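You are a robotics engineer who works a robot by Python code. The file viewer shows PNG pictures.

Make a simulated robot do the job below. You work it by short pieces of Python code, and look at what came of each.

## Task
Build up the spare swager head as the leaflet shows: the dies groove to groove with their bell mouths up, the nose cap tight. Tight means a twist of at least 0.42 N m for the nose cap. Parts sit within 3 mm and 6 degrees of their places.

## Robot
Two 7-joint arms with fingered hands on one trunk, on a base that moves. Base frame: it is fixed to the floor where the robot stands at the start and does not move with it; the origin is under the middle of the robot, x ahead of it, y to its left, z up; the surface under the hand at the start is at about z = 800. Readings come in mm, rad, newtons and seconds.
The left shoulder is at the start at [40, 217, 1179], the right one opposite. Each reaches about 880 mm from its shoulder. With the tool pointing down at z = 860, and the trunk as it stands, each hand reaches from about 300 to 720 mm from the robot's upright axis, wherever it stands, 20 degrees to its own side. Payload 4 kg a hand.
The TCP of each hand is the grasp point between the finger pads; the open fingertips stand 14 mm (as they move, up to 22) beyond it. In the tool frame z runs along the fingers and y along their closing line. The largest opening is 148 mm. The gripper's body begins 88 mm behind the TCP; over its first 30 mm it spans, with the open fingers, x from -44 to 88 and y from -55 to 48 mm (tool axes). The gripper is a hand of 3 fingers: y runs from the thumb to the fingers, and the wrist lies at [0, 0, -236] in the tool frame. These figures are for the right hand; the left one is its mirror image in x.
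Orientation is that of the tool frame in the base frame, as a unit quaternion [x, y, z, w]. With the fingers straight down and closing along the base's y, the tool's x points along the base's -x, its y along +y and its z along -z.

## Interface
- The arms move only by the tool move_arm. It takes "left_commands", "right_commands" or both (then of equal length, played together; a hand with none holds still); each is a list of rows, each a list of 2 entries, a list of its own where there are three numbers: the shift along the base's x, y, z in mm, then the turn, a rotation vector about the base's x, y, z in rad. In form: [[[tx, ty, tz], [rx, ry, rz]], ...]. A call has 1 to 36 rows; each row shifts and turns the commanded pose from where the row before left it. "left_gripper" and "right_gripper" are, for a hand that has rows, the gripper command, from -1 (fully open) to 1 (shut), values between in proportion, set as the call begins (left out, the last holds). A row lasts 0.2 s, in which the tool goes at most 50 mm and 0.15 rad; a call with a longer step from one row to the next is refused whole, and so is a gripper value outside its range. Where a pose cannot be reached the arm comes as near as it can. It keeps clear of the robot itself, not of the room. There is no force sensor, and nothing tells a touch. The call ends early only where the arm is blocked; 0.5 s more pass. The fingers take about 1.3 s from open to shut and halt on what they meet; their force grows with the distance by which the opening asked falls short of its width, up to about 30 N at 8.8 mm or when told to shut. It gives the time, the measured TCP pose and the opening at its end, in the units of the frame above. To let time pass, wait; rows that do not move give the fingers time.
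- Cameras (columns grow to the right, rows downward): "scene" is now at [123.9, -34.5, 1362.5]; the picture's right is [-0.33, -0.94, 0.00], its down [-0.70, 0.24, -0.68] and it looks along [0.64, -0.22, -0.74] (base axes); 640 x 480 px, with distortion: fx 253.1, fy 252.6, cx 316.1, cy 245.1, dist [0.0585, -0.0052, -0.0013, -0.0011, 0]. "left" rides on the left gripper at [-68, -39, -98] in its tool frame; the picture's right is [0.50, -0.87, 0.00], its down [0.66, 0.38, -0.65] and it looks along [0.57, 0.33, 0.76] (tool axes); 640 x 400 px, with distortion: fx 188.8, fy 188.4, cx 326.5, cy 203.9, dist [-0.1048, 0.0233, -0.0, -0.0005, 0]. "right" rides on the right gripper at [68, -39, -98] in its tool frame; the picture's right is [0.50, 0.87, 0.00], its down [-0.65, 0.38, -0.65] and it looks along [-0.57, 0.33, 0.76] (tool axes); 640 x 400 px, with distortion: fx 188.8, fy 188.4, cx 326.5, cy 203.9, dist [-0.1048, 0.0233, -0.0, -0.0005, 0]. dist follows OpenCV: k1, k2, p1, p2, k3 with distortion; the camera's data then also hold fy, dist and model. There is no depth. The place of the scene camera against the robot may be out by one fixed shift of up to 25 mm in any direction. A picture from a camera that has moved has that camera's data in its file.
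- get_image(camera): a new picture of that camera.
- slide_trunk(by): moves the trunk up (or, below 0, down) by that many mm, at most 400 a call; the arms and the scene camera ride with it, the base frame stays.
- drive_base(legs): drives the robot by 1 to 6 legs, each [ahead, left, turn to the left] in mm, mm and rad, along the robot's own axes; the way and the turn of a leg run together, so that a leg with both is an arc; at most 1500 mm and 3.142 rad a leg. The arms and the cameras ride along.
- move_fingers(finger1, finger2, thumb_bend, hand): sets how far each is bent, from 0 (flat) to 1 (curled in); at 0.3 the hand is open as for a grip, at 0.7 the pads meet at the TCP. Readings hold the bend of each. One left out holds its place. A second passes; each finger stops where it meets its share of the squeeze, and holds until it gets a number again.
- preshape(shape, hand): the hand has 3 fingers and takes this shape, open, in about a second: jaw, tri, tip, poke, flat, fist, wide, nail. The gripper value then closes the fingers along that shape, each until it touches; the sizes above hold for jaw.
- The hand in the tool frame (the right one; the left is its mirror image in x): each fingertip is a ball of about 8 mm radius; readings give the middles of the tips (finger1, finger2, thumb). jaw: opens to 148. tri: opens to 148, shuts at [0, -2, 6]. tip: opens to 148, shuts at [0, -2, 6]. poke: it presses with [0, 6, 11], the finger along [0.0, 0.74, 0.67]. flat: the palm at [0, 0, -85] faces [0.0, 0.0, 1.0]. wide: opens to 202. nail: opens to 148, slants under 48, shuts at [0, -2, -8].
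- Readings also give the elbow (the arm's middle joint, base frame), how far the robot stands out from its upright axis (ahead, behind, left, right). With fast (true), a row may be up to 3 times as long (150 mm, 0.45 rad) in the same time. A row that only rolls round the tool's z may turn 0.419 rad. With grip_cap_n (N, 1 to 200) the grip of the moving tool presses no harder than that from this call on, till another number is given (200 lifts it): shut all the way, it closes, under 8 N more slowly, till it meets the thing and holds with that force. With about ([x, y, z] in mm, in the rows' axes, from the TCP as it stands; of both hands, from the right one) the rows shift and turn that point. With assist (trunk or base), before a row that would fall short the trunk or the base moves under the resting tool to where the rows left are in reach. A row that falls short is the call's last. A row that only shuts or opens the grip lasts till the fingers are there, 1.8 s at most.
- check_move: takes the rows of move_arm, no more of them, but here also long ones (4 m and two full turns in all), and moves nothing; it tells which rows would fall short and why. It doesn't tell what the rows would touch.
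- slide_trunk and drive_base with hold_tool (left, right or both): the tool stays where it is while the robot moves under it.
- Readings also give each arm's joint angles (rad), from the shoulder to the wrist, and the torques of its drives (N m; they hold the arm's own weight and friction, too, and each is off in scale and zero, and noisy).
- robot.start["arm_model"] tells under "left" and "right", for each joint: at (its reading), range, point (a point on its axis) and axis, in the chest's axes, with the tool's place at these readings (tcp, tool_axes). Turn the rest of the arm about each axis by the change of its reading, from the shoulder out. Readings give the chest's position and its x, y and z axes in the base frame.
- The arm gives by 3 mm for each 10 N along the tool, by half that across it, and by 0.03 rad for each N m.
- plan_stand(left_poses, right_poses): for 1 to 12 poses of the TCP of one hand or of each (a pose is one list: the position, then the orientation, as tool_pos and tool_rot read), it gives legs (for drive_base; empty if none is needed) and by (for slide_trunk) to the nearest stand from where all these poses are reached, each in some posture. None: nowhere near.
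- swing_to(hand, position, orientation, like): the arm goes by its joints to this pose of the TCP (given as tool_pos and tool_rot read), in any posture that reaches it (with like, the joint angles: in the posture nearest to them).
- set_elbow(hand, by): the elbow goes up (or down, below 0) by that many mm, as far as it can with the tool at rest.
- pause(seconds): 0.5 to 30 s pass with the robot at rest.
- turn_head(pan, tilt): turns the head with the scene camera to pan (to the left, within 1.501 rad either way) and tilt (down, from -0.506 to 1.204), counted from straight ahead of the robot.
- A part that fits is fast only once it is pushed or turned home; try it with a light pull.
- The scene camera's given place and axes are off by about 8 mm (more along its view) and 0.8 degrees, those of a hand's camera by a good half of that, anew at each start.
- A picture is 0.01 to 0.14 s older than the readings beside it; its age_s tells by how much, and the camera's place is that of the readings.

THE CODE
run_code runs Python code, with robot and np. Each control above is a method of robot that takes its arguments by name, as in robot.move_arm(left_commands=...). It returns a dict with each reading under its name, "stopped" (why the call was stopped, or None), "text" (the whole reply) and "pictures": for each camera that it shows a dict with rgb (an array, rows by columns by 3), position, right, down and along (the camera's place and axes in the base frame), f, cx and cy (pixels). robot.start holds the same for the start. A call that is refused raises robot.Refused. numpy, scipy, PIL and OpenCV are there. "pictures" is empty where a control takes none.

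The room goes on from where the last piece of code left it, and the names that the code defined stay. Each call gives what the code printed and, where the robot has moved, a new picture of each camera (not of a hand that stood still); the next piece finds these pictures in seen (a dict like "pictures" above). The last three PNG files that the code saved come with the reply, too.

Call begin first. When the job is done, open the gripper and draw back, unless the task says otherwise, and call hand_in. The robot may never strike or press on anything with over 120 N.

Request:
begin()

```text
The code runs in /workdir/runs/start0.
t: 0.0
left_tool_pos: [428.7, 142.4, 1086.3]
left_tool_rot: [0.0, 1.0, 0.001, -0.001]
left_gripper_width: 147.9
left_shape: jaw
left_bend: [0.3, 0.3, 0.3]
left_fingertips: [[-70.5, 40.6, 5.6], [72.3, 40.4, 6.2], [0.6, -82.5, 6.0]]
left_joint angles: [1.847, 0.616, -1.452, 1.95, -2.014, 2.162, -0.951]
left_joint torques: [16.51, -0.9, 5.4, 0.96, -0.21, -0.1, 0.07]
left_elbow: [343.0, 402.5, 1269.5]
right_tool_pos: [418.9, -169.4, 1040.2]
right_tool_rot: [0.001, 1.0, 0.0, -0.001]
right_gripper_width: 148.0
right_shape: jaw
right_bend: [0.3, 0.3, 0.3]
right_fingertips: [[71.6, 40.9, 5.6], [-70.6, 41.1, 6.3], [-0.1, -82.1, 6.0]]
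right_joint angles: [1.644, 0.693, -1.318, 2.058, -2.203, 2.272, 2.142]
right_joint torques: [20.85, -0.4, 9.53, -0.34, 0.04, -0.02, 0.01]
right_elbow: [337.7, -424.3, 1209.1]
trunk travel left (down, up): [-350.0, 156.0]
robot x, y, heading: [0.0, 0.9, -0.003]
stands out: [524.0, 276.0, 469.0, 498.0]
chest position: [5.1, -0.5, 1179.2]
chest axes: [[1.0, 0.0, -0.0045], [0.0, 1.0, 0.0002], [0.0045, -0.0002, 1.0]]
head pan, tilt: [-0.337, 0.826]
at 0 s; pictures: scene, right, left
```

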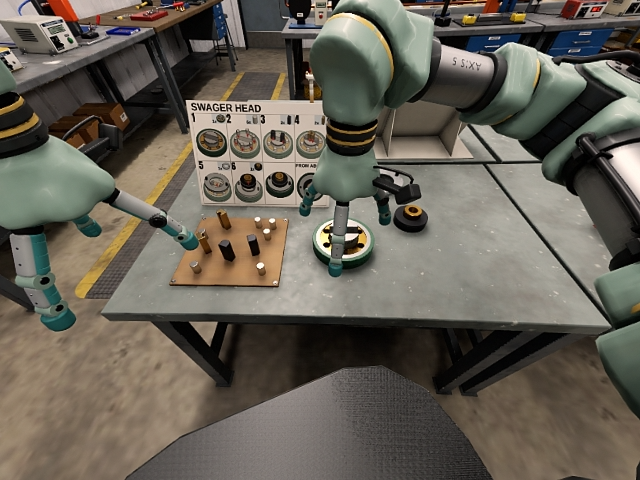

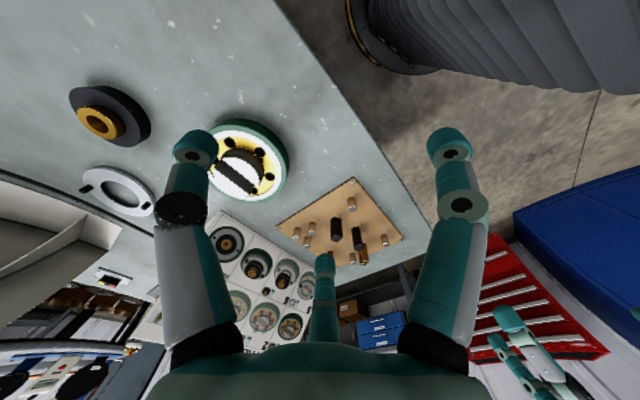

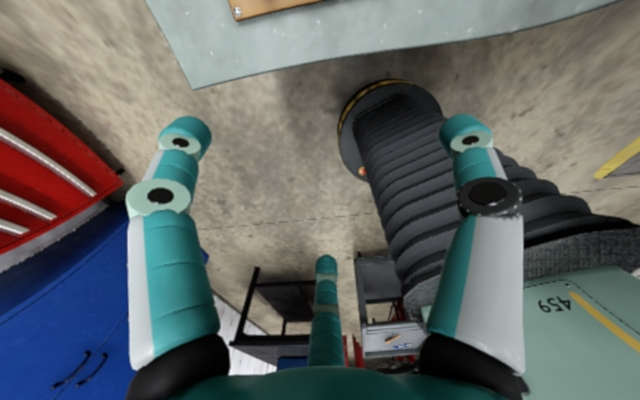

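```python
import cv2, json
from PIL import Image
s=robot.start
print(s.keys())
for k,v in s['pictures'].items():
    print(k,{a:(b if a!='rgb' else b.shape) for a,b in v.items()})
print(s['arm_model'])
def crop(p,box,sc=4,name='c.png'):
    im=Image.fromarray(p['rgb'] if isinstance(p,dict) else p).crop(box)
    im=im.resize((int(im.width*sc),int(im.height*sc)),Image.BICUBIC); im.save(name)
crop(s['pictures']['scene'],(180,90,340,215),7,'a.png')
crop(s['pictures']['scene'],(160,180,440,300),4,'b.png')
import os;print(os.listdir('.'))
```

```text
dict_keys(['stopped', 'text', 't', 'left_tool_pos', 'left_tool_rot', 'left_gripper_width', 'left_shape', 'left_bend', 'left_fingertips', 'left_joint angles', 'left_joint torques', 'left_elbow', 'right_tool_pos', 'right_tool_rot', 'right_gripper_width', 'right_shape', 'right_bend', 'right_fingertips', 'right_joint angles', 'right_joint torques', 'right_elbow', 'trunk travel left (down, up)', 'robot x, y, heading', 'stands out', 'chest position', 'chest axes', 'head pan, tilt', 'pictures', 'arm_model'])
scene {'position': array([ 123.9,  -34.5, 1362.5]), 'right': array([-0.3304, -0.9439,  0.0013]), 'down': array([-0.6963,  0.2427, -0.6755]), 'along': array([ 0.6372, -0.2241, -0.7374]), 'f': 253.1, 'cx': 316.1, 'cy': 245.1, 'fy': 252.6, 'dist': array([ 0.0585, -0.0052, -0.0013, -0.0011,  0.    ]), 'model': 'radial', 'age_s': 0.05, 'rgb': (480, 640, 3)}
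right {'position': array([ 352.1, -206.9, 1138.1]), 'right': array([-0.4997,  0.8662,  0.0009]), 'down': array([0.6562, 0.378 , 0.6531]), 'along': array([ 0.5654,  0.3269, -0.7573]), 'f': 188.8, 'cx': 326.5, 'cy': 203.9, 'fy': 188.4, 'dist': array([-0.1048,  0.0233, -0.    , -0.0005,  0.    ]), 'model': 'radial', 'age_s': 0.018, 'rgb': (400, 640, 3)}
left {'position': array([ 498. ,  103. , 1183.7]), 'right': array([-5.003e-01, -8.658e-01, -7.000e-04]), 'down': array([-0.6551,  0.378 ,  0.6542]), 'along': array([-0.5662,  0.3278, -0.7563]), 'f': 188.8, 'cx': 326.5, 'cy': 203.9, 'fy': 188.4, 'dist': array([-0.1048,  0.0233, -0.    , -0.0005,  0.    ]), 'model': 'radial', 'age_s': 0.048, 'rgb': (400, 640, 3)}
{'left': {'at': [1.84586, 0.61662, -1.45211, 1.94866, -2.01341, 2.16299, -0.9519], 'range': [[-1.15192, 2.96706], [-0.40143, 2.56563], [-2.56563, 2.56563], [0.03491, 2.51327], [-2.86234, 2.86234], [-2.86234, 2.86234], [-3.00197, 3.00197]], 'point': [[34.7, 146.6, 1.0], [34.7, 216.8, 0.9], [120.6, 280.1, 25.6], [336.7, 403.6, 91.3], [381.5, 324.9, 115.7], [418.0, 142.4, 147.9], [418.5, 142.4, 92.9]], 'axis': [[0.0, -1.0, 0.0002], [-0.2759, 0.0002, 0.9612], [-0.7841, -0.5783, -0.225], [0.3398, -0.0967, -0.9355], [-0.1933, 0.9663, -0.1701], [0.4976, 0.7059, 0.5041], [-0.0082, 0.0002, 1.0]], 'slides': [False, False, False, False, False, False, False], 'tcp': [420.0, 142.4, -87.8], 'tool_axes': [[-1.0, -0.0009, -0.0082], [-0.0009, 1.0, -0.0002], [0.0082, -0.0002, -1.0]]}, 'right': {'at': [1.64393, 0.69359, -1.31772, 2.05792, -2.20208, 2.2719, 2.14222], 'range': [[-1.15192, 2.96706], [-0.40143, 2.56563], [-2.56563, 2.56563], [0.03491, 2.51327], [-2.86234, 2.86234], [-2.86234, 2.86234], [-3.00197, 3.00197]], 'point': [[34.7, -146.2, 1.0], [34.7, -216.4, 1.0], [118.7, -286.4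, 7.6], [332.7, -427.5, 31.8], [376.5, -348.9, 58.4], [408.4, -168.1, 102.8], [408.8, -168.1, 47.8]], 'axis': [[0.0, -1.0, 0.0002], [0.0775, -0.0002, -0.997], [0.7667, -0.6393, 0.0597], [-0.2347, -0.1924, 0.9528], [0.1692, 0.9572, 0.235], [-0.4646, 0.7283, -0.5037], [0.0078, 0.0002, -1.0]], 'slides': [False, False, False, False, False, False, False], 'tcp': [410.2, -168.0, -132.9], 'tool_axes': [[-1.0, -0.0003, -0.0078], [-0.0003, 1.0, 0.0002], [0.0078, 0.0002, -1.0]]}}
['now.json', '.link', '.new', 'a.png', '.mark', '.shown', 'printed.txt', 'pics', 'b.png']
at 0 s; pictures: a.png, b.png
```

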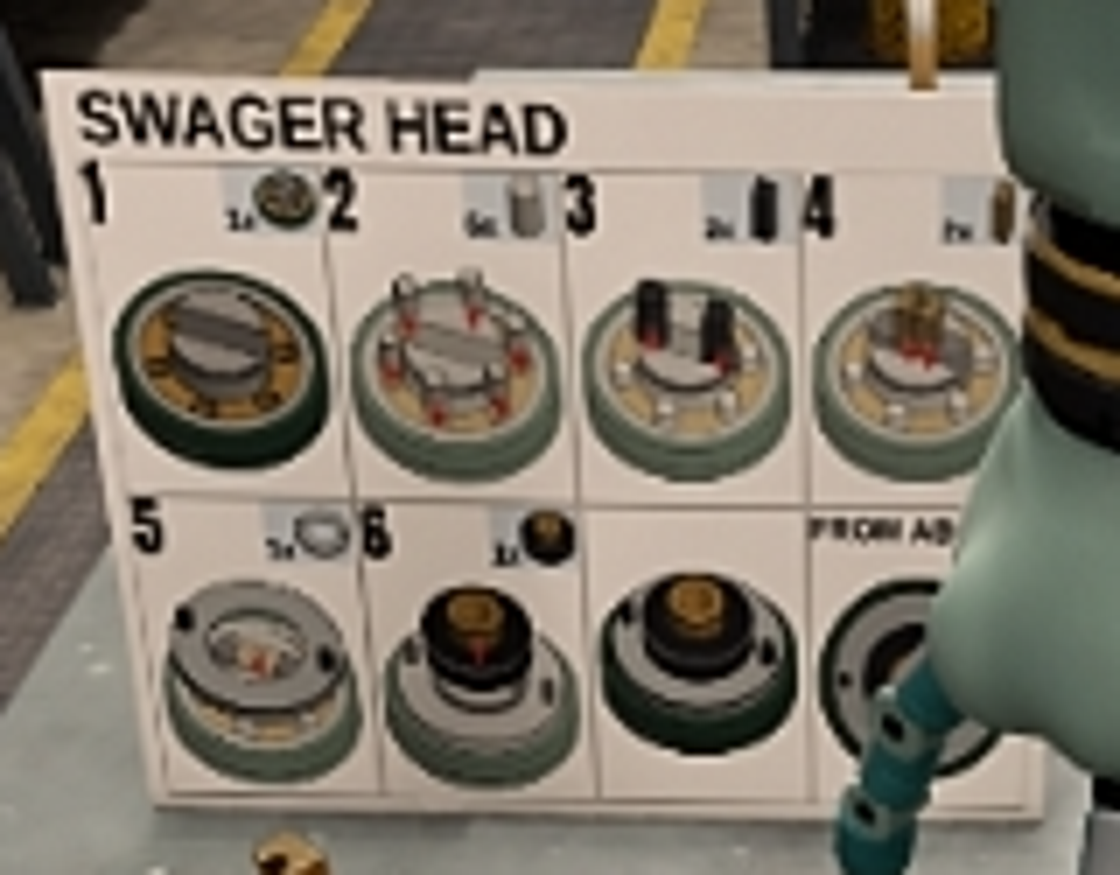

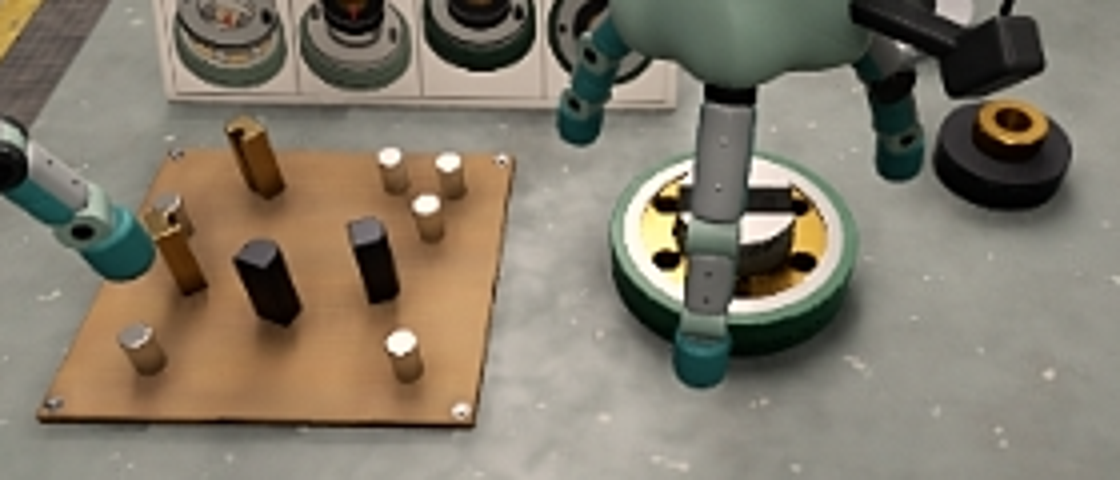

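```python
from scipy.spatial.transform import Rotation as Rot
np.set_printoptions(precision=1,suppress=True,linewidth=150)
def Kof(p): return np.array([[p['f'],0,p['cx']],[0,p['fy'],p['cy']],[0,0,1.]])
def Rof(p): return np.array([p['right'],p['down'],p['along']]).T
def ray(p,uv):
    n=cv2.undistortPointsIter(np.array(uv,float).reshape(-1,1,2),Kof(p),np.array(p['dist']),None,None,(3,50,1e-9)).reshape(-1,2)
    d=np.c_[n,np.ones(len(n))]@Rof(p).T
    return d/np.linalg.norm(d,axis=1)[:,None]
def onz(p,uv,z):
    d=ray(p,uv);o=np.array(p['position'])
    r=o+d*((z-o[2])/d[:,2])[:,None]
    return r[0] if len(r)==1 else r
def proj(p,X):
    X=np.array(X,float).reshape(-1,3)
    c=(X-p['position'])@Rof(p)
    uv,_=cv2.projectPoints(c,np.zeros(3),np.zeros(3),Kof(p),np.array(p['dist']))
    return uv.reshape(-1,2)
def tri(obs):
    A=np.zeros((3,3));b=np.zeros(3)
    for p,uv in obs:
        d=ray(p,uv)[0];M=np.eye(3)-np.outer(d,d);A+=M;b+=M@p['position']
    X=np.linalg.solve(A,b)
    return X,[np.round(proj(p,X)[0]-uv,1) for p,uv in obs]
S0=s['pictures']['scene'];R0=s['pictures']['right']
for n,uv in dict(b1=(170,285),b2=(278,286),b3=(288,219),b4=(202,218),leaf1=(202,205),leaf2=(329,207),hous=(343,250),cap=(411,222),t1=(102,314),t2=(610,327)).items():
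    print(n,onz(S0,uv,800))
print(tri([(S0,(275.3,282.8)),(R0,(354,180))]))
print(tri([(S0,(285.5,220.3)),(R0,(279,226))]))
print(tri([(S0,(173,281)),(R0,(402,238))]))
print(tri([(S0,(412.5,210)),(R0,(96,123))]))
crop(R0,(50,70,420,300),3,'a.png')
```

```text
b1 [601.6 197.2 800. ]
b2 [505.4 -63.2 800. ]
b3 [ 751.8 -156.2  800. ]
b4 [847.6 109.  800. ]
leaf1 [918.  105.5 800. ]
leaf2 [ 765.6 -307.7  800. ]
hous [ 565.1 -274.1  800. ]
cap [ 604.4 -531.8  800. ]
t1 [567.4 337.6 800. ]
t2 [ 161.3 -739.3  800. ]
(array([502.1, -57.2, 825.4]), [array([-0.4, -0.6]), array([ 0.1, -1. ])])
(array([ 701.3, -138.7,  835.8]), [array([0.3, 1.6]), array([-0.8,  1.9])])
(array([607.2, 188.4, 804. ]), [array([0.2, 0.5]), array([-0.1,  0.5])])
(array([ 784.4, -696.9,  652.3]), [array([-1.6,  2.2]), array([-6.2,  0.3])])
at 0 s; pictures: a.png
```

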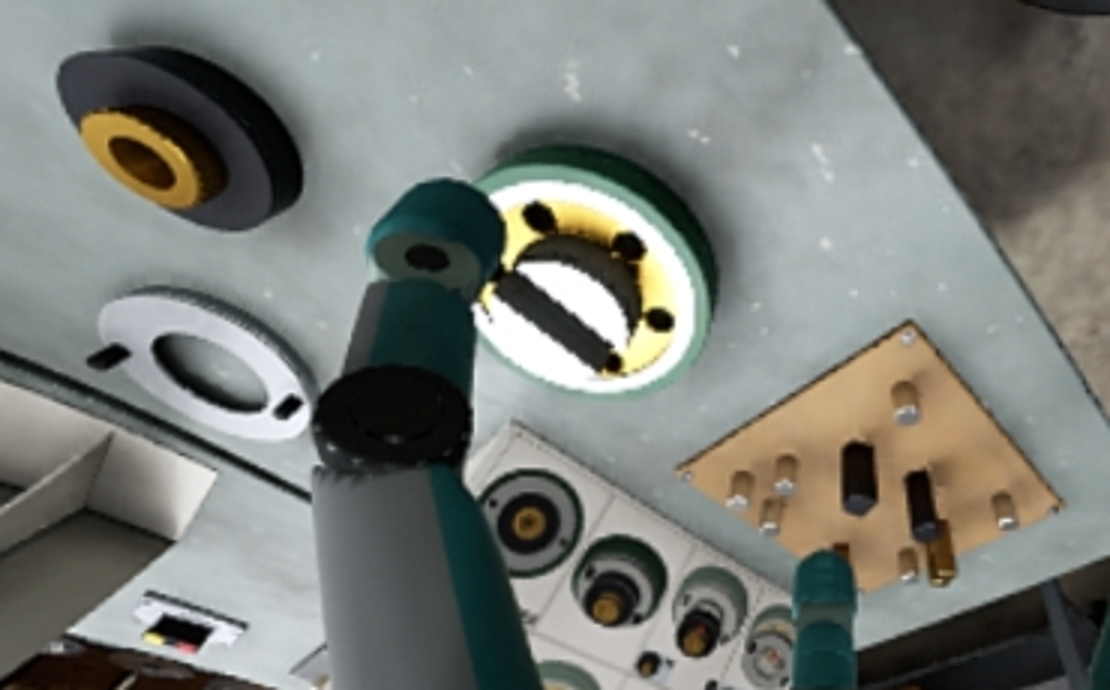

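```python
r=robot.drive_base(legs=[[0,0,-0.36],[90,0,0]])
print(r['text'])
r=robot.turn_head(pan=0.05,tilt=0.85)
print(r['text'])
```

```text
t: 3.1
left_tool_pos: [536.9, -47.8, 1086.2]
left_tool_rot: [0.177, 0.984, -0.001, 0.0]
left_gripper_width: 147.9
left_shape: jaw
left_bend: [0.3, 0.3, 0.3]
left_fingertips: [[-70.5, 40.6, 5.6], [72.3, 40.4, 6.2], [0.6, -82.5, 6.0]]
left_joint angles: [1.847, 0.618, -1.452, 1.95, -2.012, 2.164, -0.951]
left_joint torques: [16.22, -0.97, 5.09, 0.7, -0.27, -0.25, 0.04]
left_elbow: [547.2, 230.9, 1270.8]
right_tool_pos: [419.8, -336.6, 1041.3]
right_tool_rot: [0.177, 0.984, 0.001, -0.001]
right_gripper_width: 148.0
right_shape: jaw
right_bend: [0.3, 0.3, 0.3]
right_fingertips: [[71.6, 40.9, 5.6], [-70.6, 41.1, 6.3], [-0.1, -82.1, 6.0]]
right_joint angles: [1.644, 0.693, -1.318, 2.058, -2.201, 2.272, 2.142]
right_joint torques: [20.81, -0.26, 9.29, -0.74, 0.0, -0.17, -0.04]
right_elbow: [250.7, -550.0, 1208.5]
trunk travel left (down, up): [-350.0, 156.0]
robot x, y, heading: [86.1, -32.9, -0.357]
stands out: [523.0, 276.0, 469.0, 498.0]
chest position: [89.1, -32.7, 1179.0]
chest axes: [[0.9371, -0.3491, -0.0037], [0.3491, 0.9371, 0.0001], [0.0034, -0.0014, 1.0]]
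head pan, tilt: [-0.337, 0.826]
t: 4.4
left_tool_pos: [539.4, -47.0, 1085.9]
left_tool_rot: [0.177, 0.984, -0.001, -0.001]
left_gripper_width: 147.9
left_shape: jaw
left_bend: [0.3, 0.3, 0.3]
left_fingertips: [[-70.5, 40.6, 5.6], [72.3, 40.4, 6.2], [0.6, -82.5, 6.0]]
left_joint angles: [1.845, 0.616, -1.452, 1.948, -2.012, 2.162, -0.953]
left_joint torques: [16.6, -0.73, 5.48, 0.89, -0.21, -0.13, 0.04]
left_elbow: [547.2, 230.9, 1270.8]
right_tool_pos: [419.4, -336.7, 1041.9]
right_tool_rot: [0.177, 0.984, 0.001, -0.001]
right_gripper_width: 148.0
right_shape: jaw
right_bend: [0.3, 0.3, 0.3]
right_fingertips: [[71.6, 40.9, 5.6], [-70.6, 41.1, 6.3], [-0.1, -82.1, 6.0]]
right_joint angles: [1.644, 0.693, -1.318, 2.056, -2.201, 2.272, 2.142]
right_joint torques: [21.1, -0.13, 9.68, -0.25, 0.06, -0.03, 0.02]
right_elbow: [254.7, -552.3, 1208.0]
trunk travel left (down, up): [-350.0, 156.0]
robot x, y, heading: [86.0, -32.9, -0.357]
stands out: [524.0, 276.0, 469.0, 498.0]
chest position: [91.7, -33.8, 1178.8]
chest axes: [[0.9371, -0.3491, -0.0045], [0.3491, 0.9371, 0.0002], [0.0041, -0.0017, 1.0]]
head pan, tilt: [0.051, 0.852]
at 4 s; pictures: scene, right, left
```

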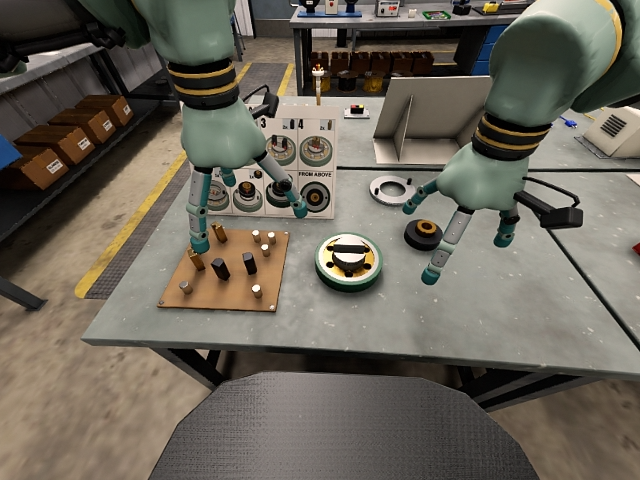

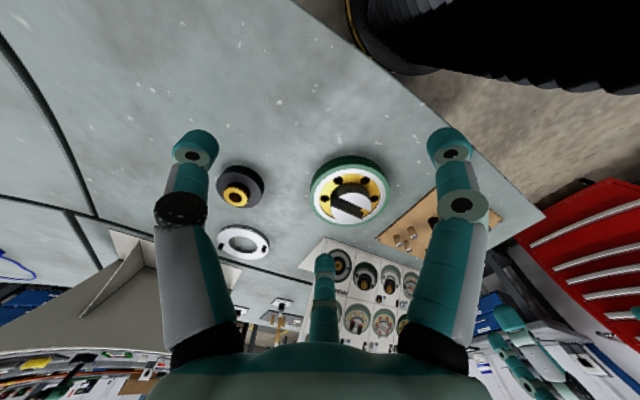

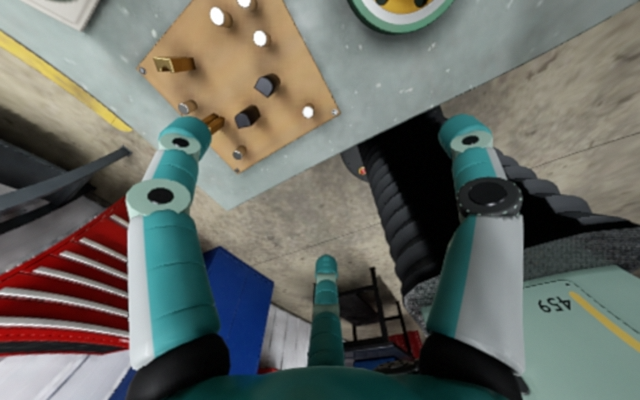

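```python
ST={'r':r}
H0=-0.357
def W(u,v,z):  # robot-relative (at this stand) to base
    c,s_=np.cos(H0),np.sin(H0)
    return np.array([86+c*u-s_*v,-33+s_*u+c*v,z])
def RD(yaw_deg):  # tool down, yaw in base frame (deg)
    return Rot.from_euler('z',yaw_deg,degrees=True)*Rot.from_quat([0,1,0,0])
def pose(h):
    r=ST['r'];return np.array(r[h+'_tool_pos'],float),Rot.from_quat(r[h+'_tool_rot'])
def upd(r):
    ST['r']=r
    if r.get('stopped'): print('STOPPED:',r['stopped'])
    return r
def rows_to(p0,R0_,p1,R1,step=40,astep=0.13,rv=None):
    d=np.array(p1,float)-p0
    if rv is None: rv=(R1*R0_.inv()).as_rotvec()
    n=int(max(1,np.ceil(np.linalg.norm(d)/step),np.ceil(np.linalg.norm(rv)/astep)))
    return [[list(map(float,d/n)),list(map(float,rv/n))] for _ in range(n)]
def run_rows(h,rows,g=None,**kw):
    for i in range(0,len(rows),36):
        a={h+'_commands':rows[i:i+36]}
        if g is not None:a[h+'_gripper']=float(g)
        r=upd(robot.move_arm(**a,**kw))
        if r.get('stopped'):break
    return r
def goto(h,p,R=None,g=None,step=40,astep=0.13,rv=None,check=False,quiet=False,**kw):
    p0,R0_=pose(h)
    if R is None:R=R0_
    rows=rows_to(p0,R0_,p,R,step,astep,rv)
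    if check:
        print(robot.check_move(**{h+'_commands':rows[:36]})['text']);return
    r=run_rows(h,rows,g,**kw)
    p1,R1=pose(h)
    if not quiet: print(h,'at',p1,'err',p1-p,'ang err %.2f'%np.degrees((R1*R.inv()).magnitude()),'w',r[h+'_gripper_width'],'q',r[h+'_joint angles'])
    return r
CAMP={'right':np.array([68,-39,-98.]),'left':np.array([-68,-39,-98.])}
def camR_tool(h):
    p=s['pictures'][h];R=Rot.from_quat(s[h+'_tool_rot']).as_matrix()
    return R.T@Rof(p)
def look_pose(h,campos,az,el):
    # camera at campos looking along azimuth az, elevation el (deg, negative down); picture's up = toward tool z
    a=np.array([np.cos(np.radians(az))*np.cos(np.radians(el)),np.sin(np.radians(az))*np.cos(np.radians(el)),np.sin(np.radians(el))])
    rt=np.array([-np.sin(np.radians(az)),np.cos(np.radians(az)),0]);dn=np.cross(a,rt)
    Rc=np.array([rt,dn,a]).T
    R=Rot.from_matrix(Rc@camR_tool(h).T)
    return np.array(campos)-R.apply(CAMP[h]),R
goto('left',W(400,400,1100))
p,R=look_pose('right',[610,-90,1040],-5,-22)
print(p,R.as_quat())
goto('right',p,R,check=True)
```

```text
left at [ 598.1  201.8 1099.5] err [-2.5 -0.2 -0.5] ang err 0.00 w 147.9 q [2.122, 1.216, -1.737, 1.902, -2.133, 2.327, -1.717]
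[ 724.  -100.3  988.5] [0.3 0.9 0.1 0.2]
every row is in reach
right fingertips at the last pose, as now bent (base frame): [[695.0, -27.0, 965.0], [798.0, -107.0, 1022.0], [682.0, -168.0, 965.0]]
at 7 s; pictures: scene, left
```

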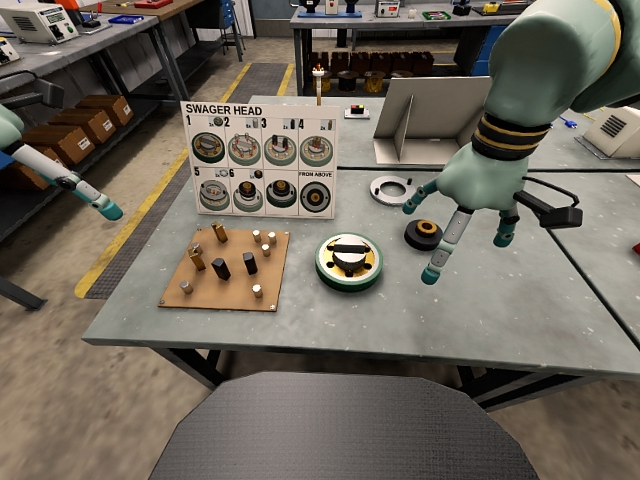

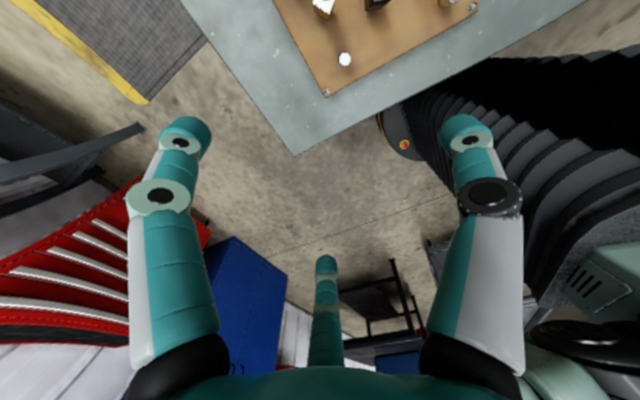

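```python
OBS=[]
def keep(tag,cams=('scene','left','right')):
    d={}
    for c in cams:
        r=robot.get_image(camera=c); p=r['pictures'][c]
        p=dict(p)
        for h in('left','right'):
            if h+'_tool_pos' in r: p[h+'_pos']=np.array(r[h+'_tool_pos']);p[h+'_rot']=np.array(r[h+'_tool_rot'])
        p['cam']=c
        d[c]=p
    PIC[tag]=d
    return d
PIC={}
keep('a0')
p,R=look_pose('right',[570,-80,1040],-5,-15)
goto('right',p,R)
d=keep('leaf1')
print(d['right'].keys())
crop(np.ascontiguousarray(d['right']['rgb'][::-1,::-1]),(140,60,500,340),3.5,'a.png')
```

```text
right at [ 686.4  -89.1 1004. ] err [-3.   1.7  1.1] ang err 0.11 w 148.0 q [1.511, -0.091, -1.408, 1.422, -2.793, 1.831, 2.723]
dict_keys(['position', 'right', 'down', 'along', 'f', 'cx', 'cy', 'fy', 'dist', 'model', 'age_s', 'rgb', 'cam'])
at 10 s; pictures: scene, right, a.png
```

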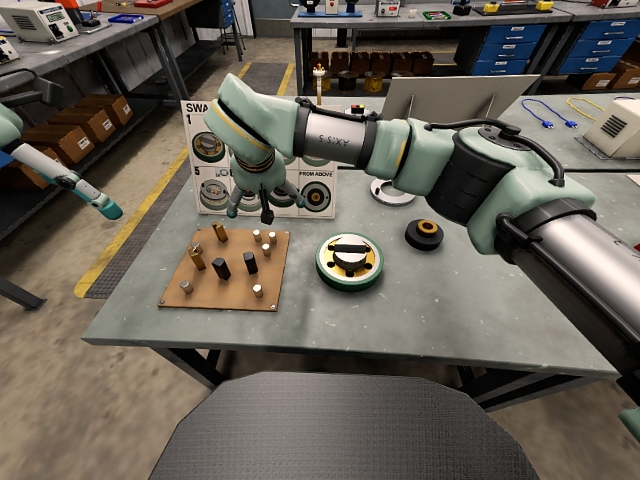

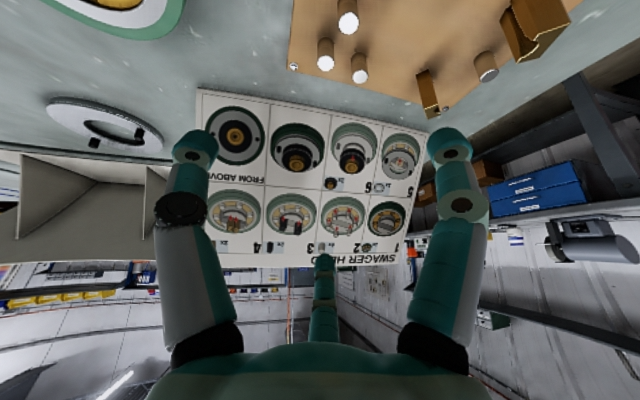

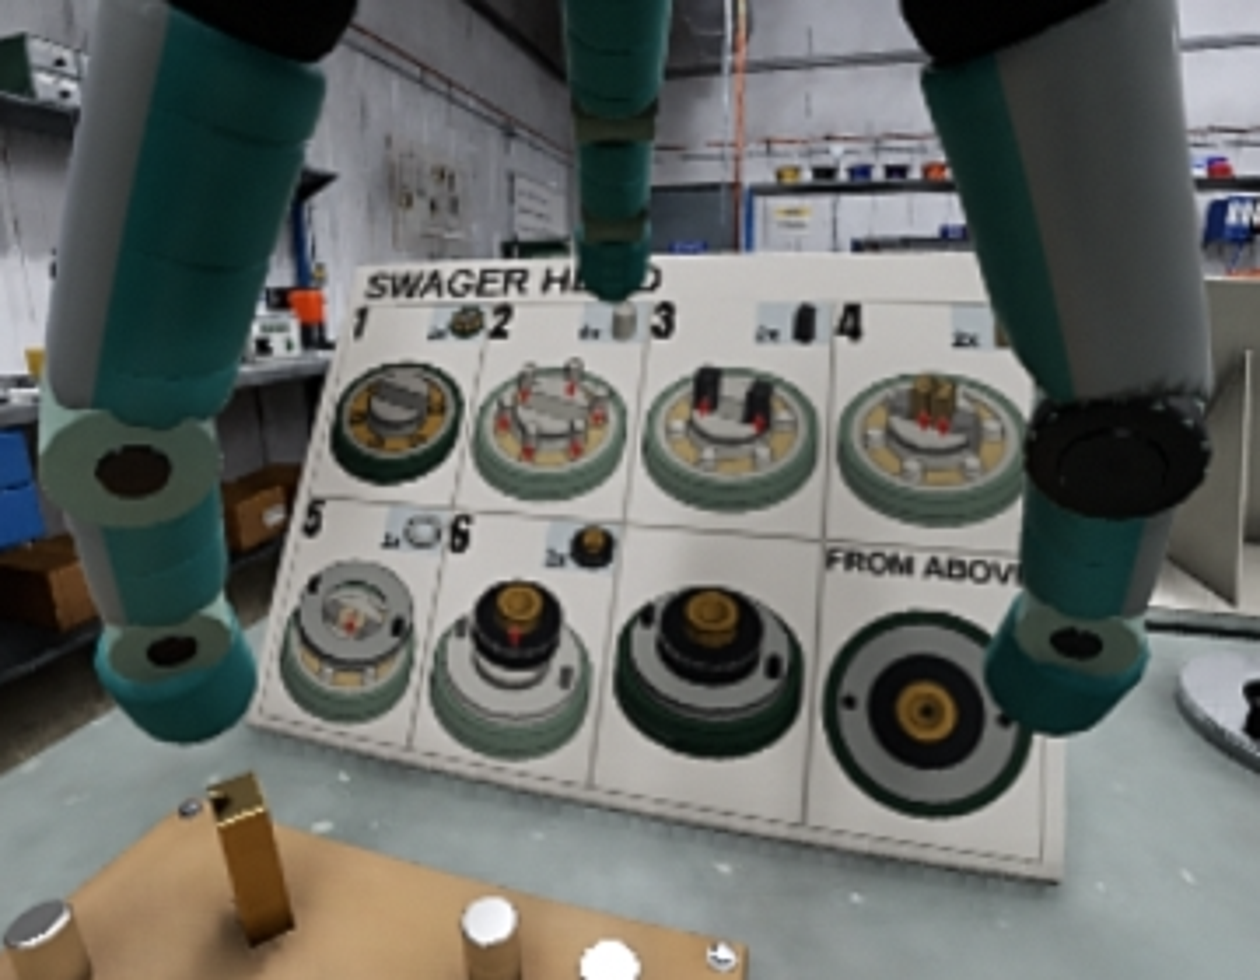

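```python
A=PIC['a0']['scene'];B=PIC['leaf1']['right']
print(tri([(A,(335,219)),(B,(197,88))]))
print(tri([(A,(197,213)),(B,(430,133))]))
print(tri([(A,(181,101)),(B,(397,264))]))
print(tri([(A,(287,233)),(B,(294,67))]))
print(robot.get_image(camera='right')['text'])
print(robot.get_image(camera='right').keys())
```

```text
(array([ 785.3, -319.8,  770.3]), [array([-0. ,  0.6]), array([0.1, 1.3])])
(array([911.5, 109. , 801.5]), [array([0. , 0.9]), array([-0.5,  1.4])])
(array([1079.8,   57.5, 1067. ]), [array([-0.7,  0.4]), array([-0.9,  0.3])])
(array([ 777.3, -148.9,  762.2]), [array([-0.7,  0.9]), array([-1.7,  1.8])])
taken
dict_keys(['stopped', 'text', 'taken', 'pictures'])
at 10 s; pictures: none, as the robot has not moved
```

```python
def snap(tag,cams=('scene','left','right')):
    d={}
    for c in cams:
        p=dict(robot.get_image(camera=c)['pictures'][c]);p['cam']=c
        for h in('left','right'):
            p[h+'_pos'],p[h+'_rot']=pose(h)
        d[c]=p
    PIC[tag]=d
    return d
run_rows('right',[[[0,0,0],[0,0,0]]],g=1)
p,R=look_pose('right',[760,-170,1075],-15,-12)
print(p)
goto('right',p,R,check=True)
goto('right',p,R)
d=snap('leaf2',['right'])
crop(np.ascontiguousarray(d['right']['rgb'][::-1,::-1]),(150,160,490,400),4,'a.png')
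```

```text
[ 877.4 -201.8 1044.2]
right hand would fall short: row 5, 6 (row 5: joint 2 at its end (1 is at the shoulder); short by 28.0 mm and 0.017 rad; no clear posture reaches the last pose from here; it does with the base 200.0 mm ahead and 0.0 to the left; with assist the robot looks for a place from which the rows are in reach)
right fingertips at the last pose, as now bent (base frame): [[880.0, -198.0, 1036.0], [888.0, -206.0, 1044.0], [876.0, -211.0, 1037.0]]
right at [ 825.9 -171.  1032.7] err [-51.5  30.8 -11.5] ang err 3.17 w 0.0 q [1.616, -0.387, -1.337, 0.318, -2.494, 1.34, 2.328]
at 18 s; pictures: scene, right, a.png
```

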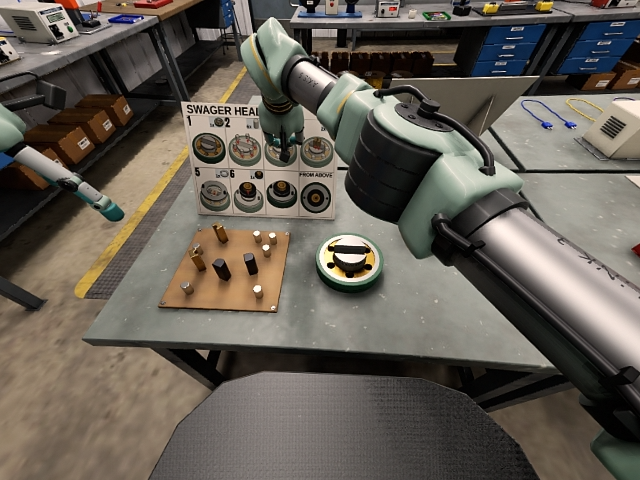

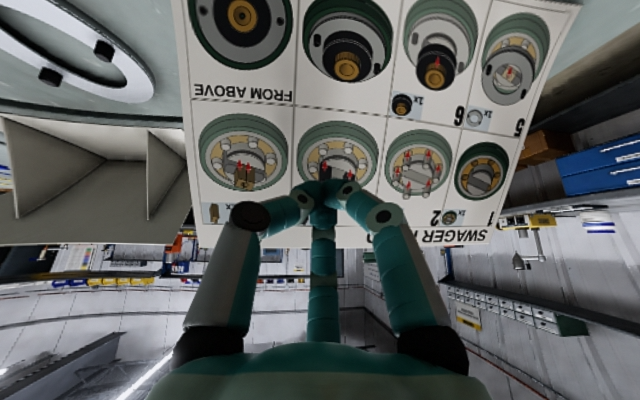

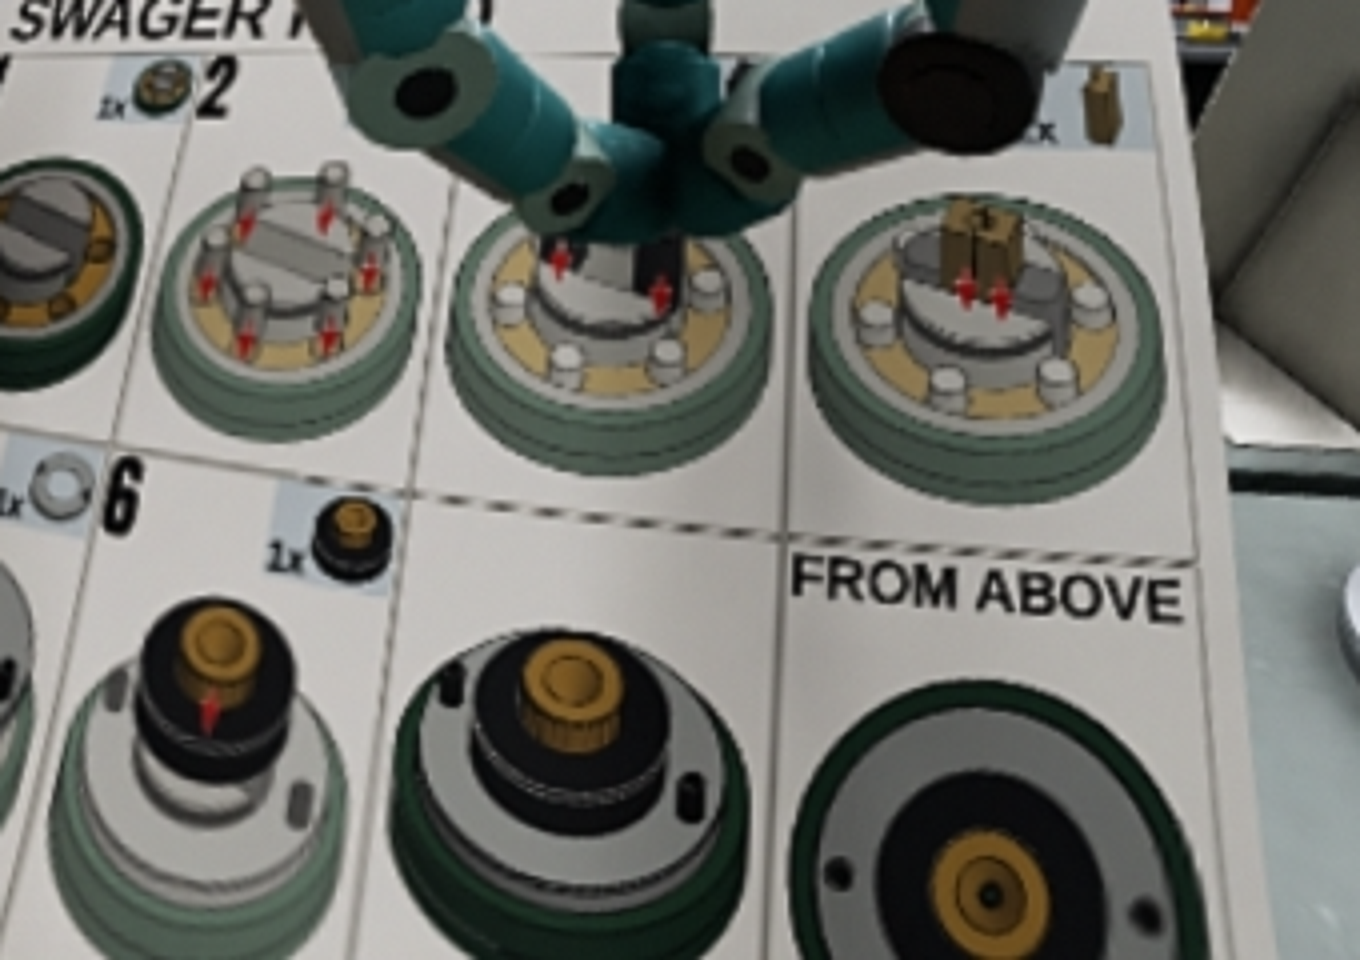

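```python
run_rows('right',[[[0,0,0],[0,0,0]]],g=-0.1)
d=snap('leaf3',['right'])
im=np.ascontiguousarray(d['right']['rgb'][::-1,::-1])
im=(255*(im/255.)**0.6).astype(np.uint8)
crop(im,(250,165,450,295),6,'a.png')
```

```text
at 19 s; pictures: scene, right, a.png
```

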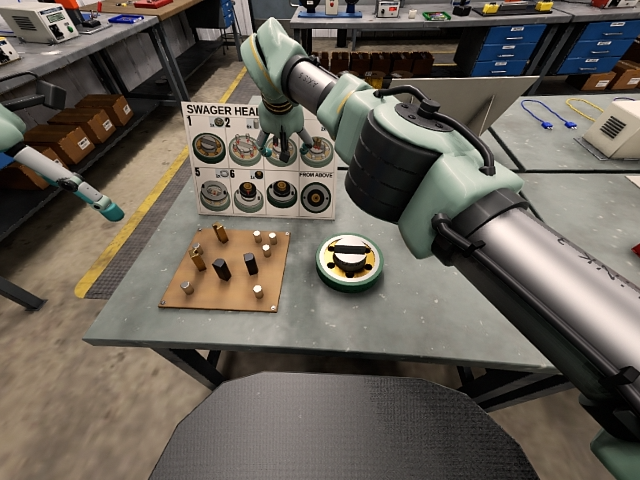

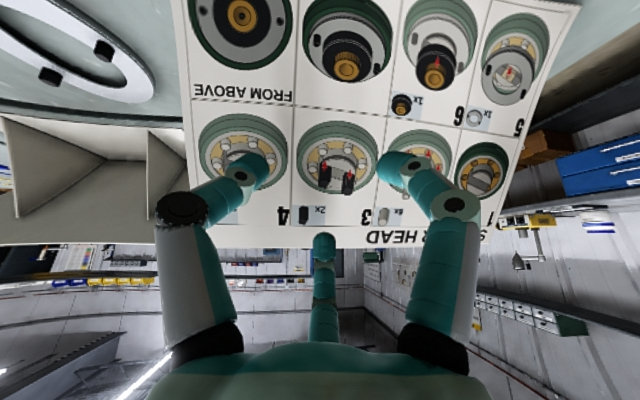

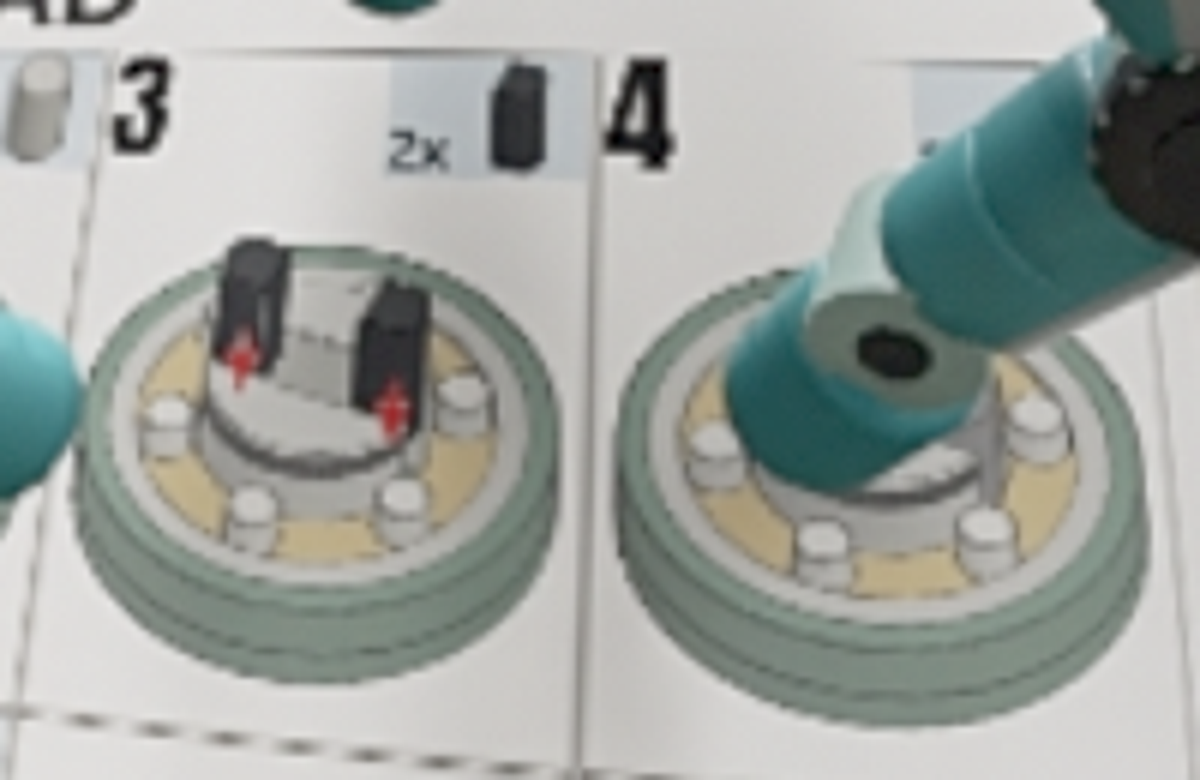

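```python
goto('right',[600,-130,1010],RD(-20))
goto('right',[640,0,930],RD(-20),g=-1)
d=snap('rb1')
crop(d['right'],(120,0,520,300),3.2,'a.png')
```

```text
right at [ 595.8 -128.3 1011.5] err [-4.2  1.7  1.5] ang err 0.38 w 81.4 q [1.71, -0.035, -1.539, 1.251, -2.119, 2.005, 2.196]
right at [632.7 -25.5 944.2] err [ -7.3 -25.5  14.2] ang err 0.22 w 146.9 q [1.597, -0.396, -1.595, 0.759, -2.138, 1.897, 2.107]
at 23 s; pictures: scene, right, a.png
```

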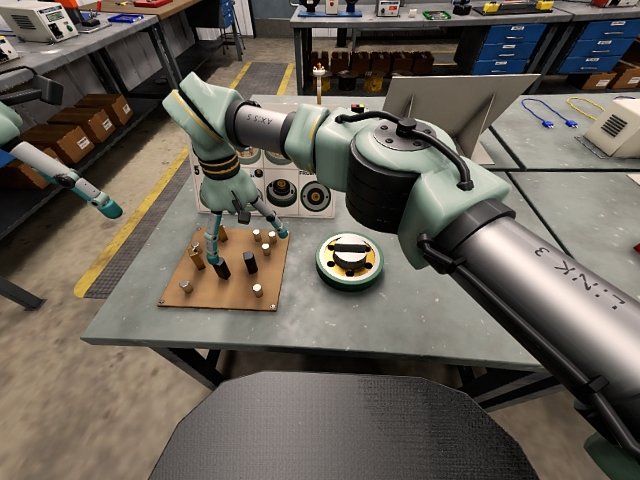

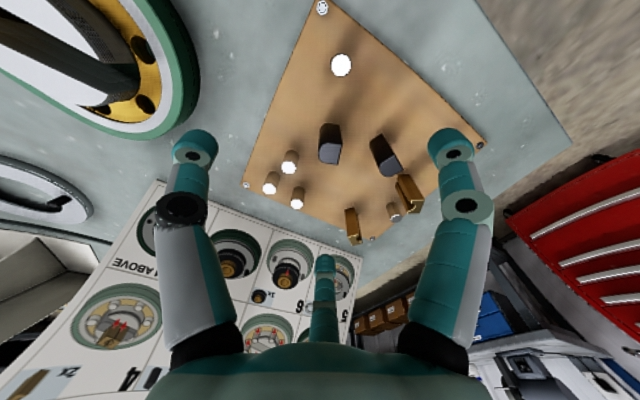

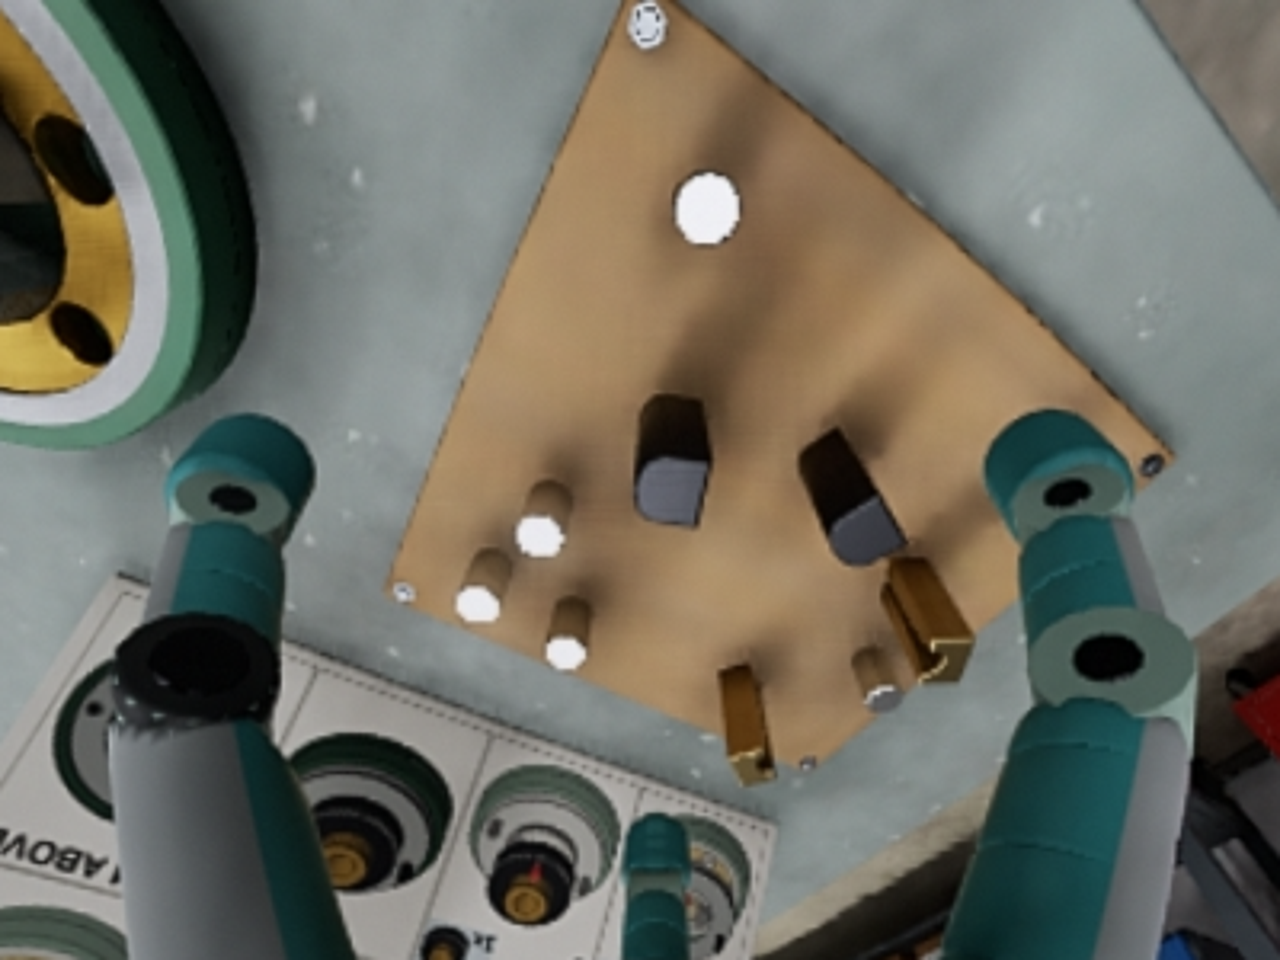

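```python
goto('right',[560,-265,980],RD(-20))
snap('rh0',['right','scene'])
goto('right',[560,-265,950],RD(40))
snap('rh1',['right','scene'])
goto('right',[560,-265,950],RD(100))
snap('rh2',['right','scene'])
crop(PIC['rh0']['right'],(170,0,490,260),3.5,'a.png')
crop(PIC['rh1']['right'],(170,0,490,260),3.5,'b.png')
crop(PIC['rh2']['right'],(170,0,490,260),3.5,'c.png')
```

```text
right at [ 560.5 -263.9  978.9] err [ 0.5  1.1 -1.1] ang err 0.38 w 146.9 q [1.672, 0.321, -1.573, 1.534, -2.115, 1.95, 2.145]
right at [ 560.4 -265.8  950.8] err [ 0.4 -0.8  0.8] ang err 0.29 w 146.9 q [1.696, 0.318, -1.705, 1.538, -2.007, 1.787, 1.161]
right at [ 558.5 -264.6  949.6] err [-1.5  0.4 -0.4] ang err 0.45 w 146.9 q [1.756, 0.307, -1.799, 1.539, -1.899, 1.688, 0.155]
at 29 s; pictures: scene, right, a.png, b.png, c.png
```

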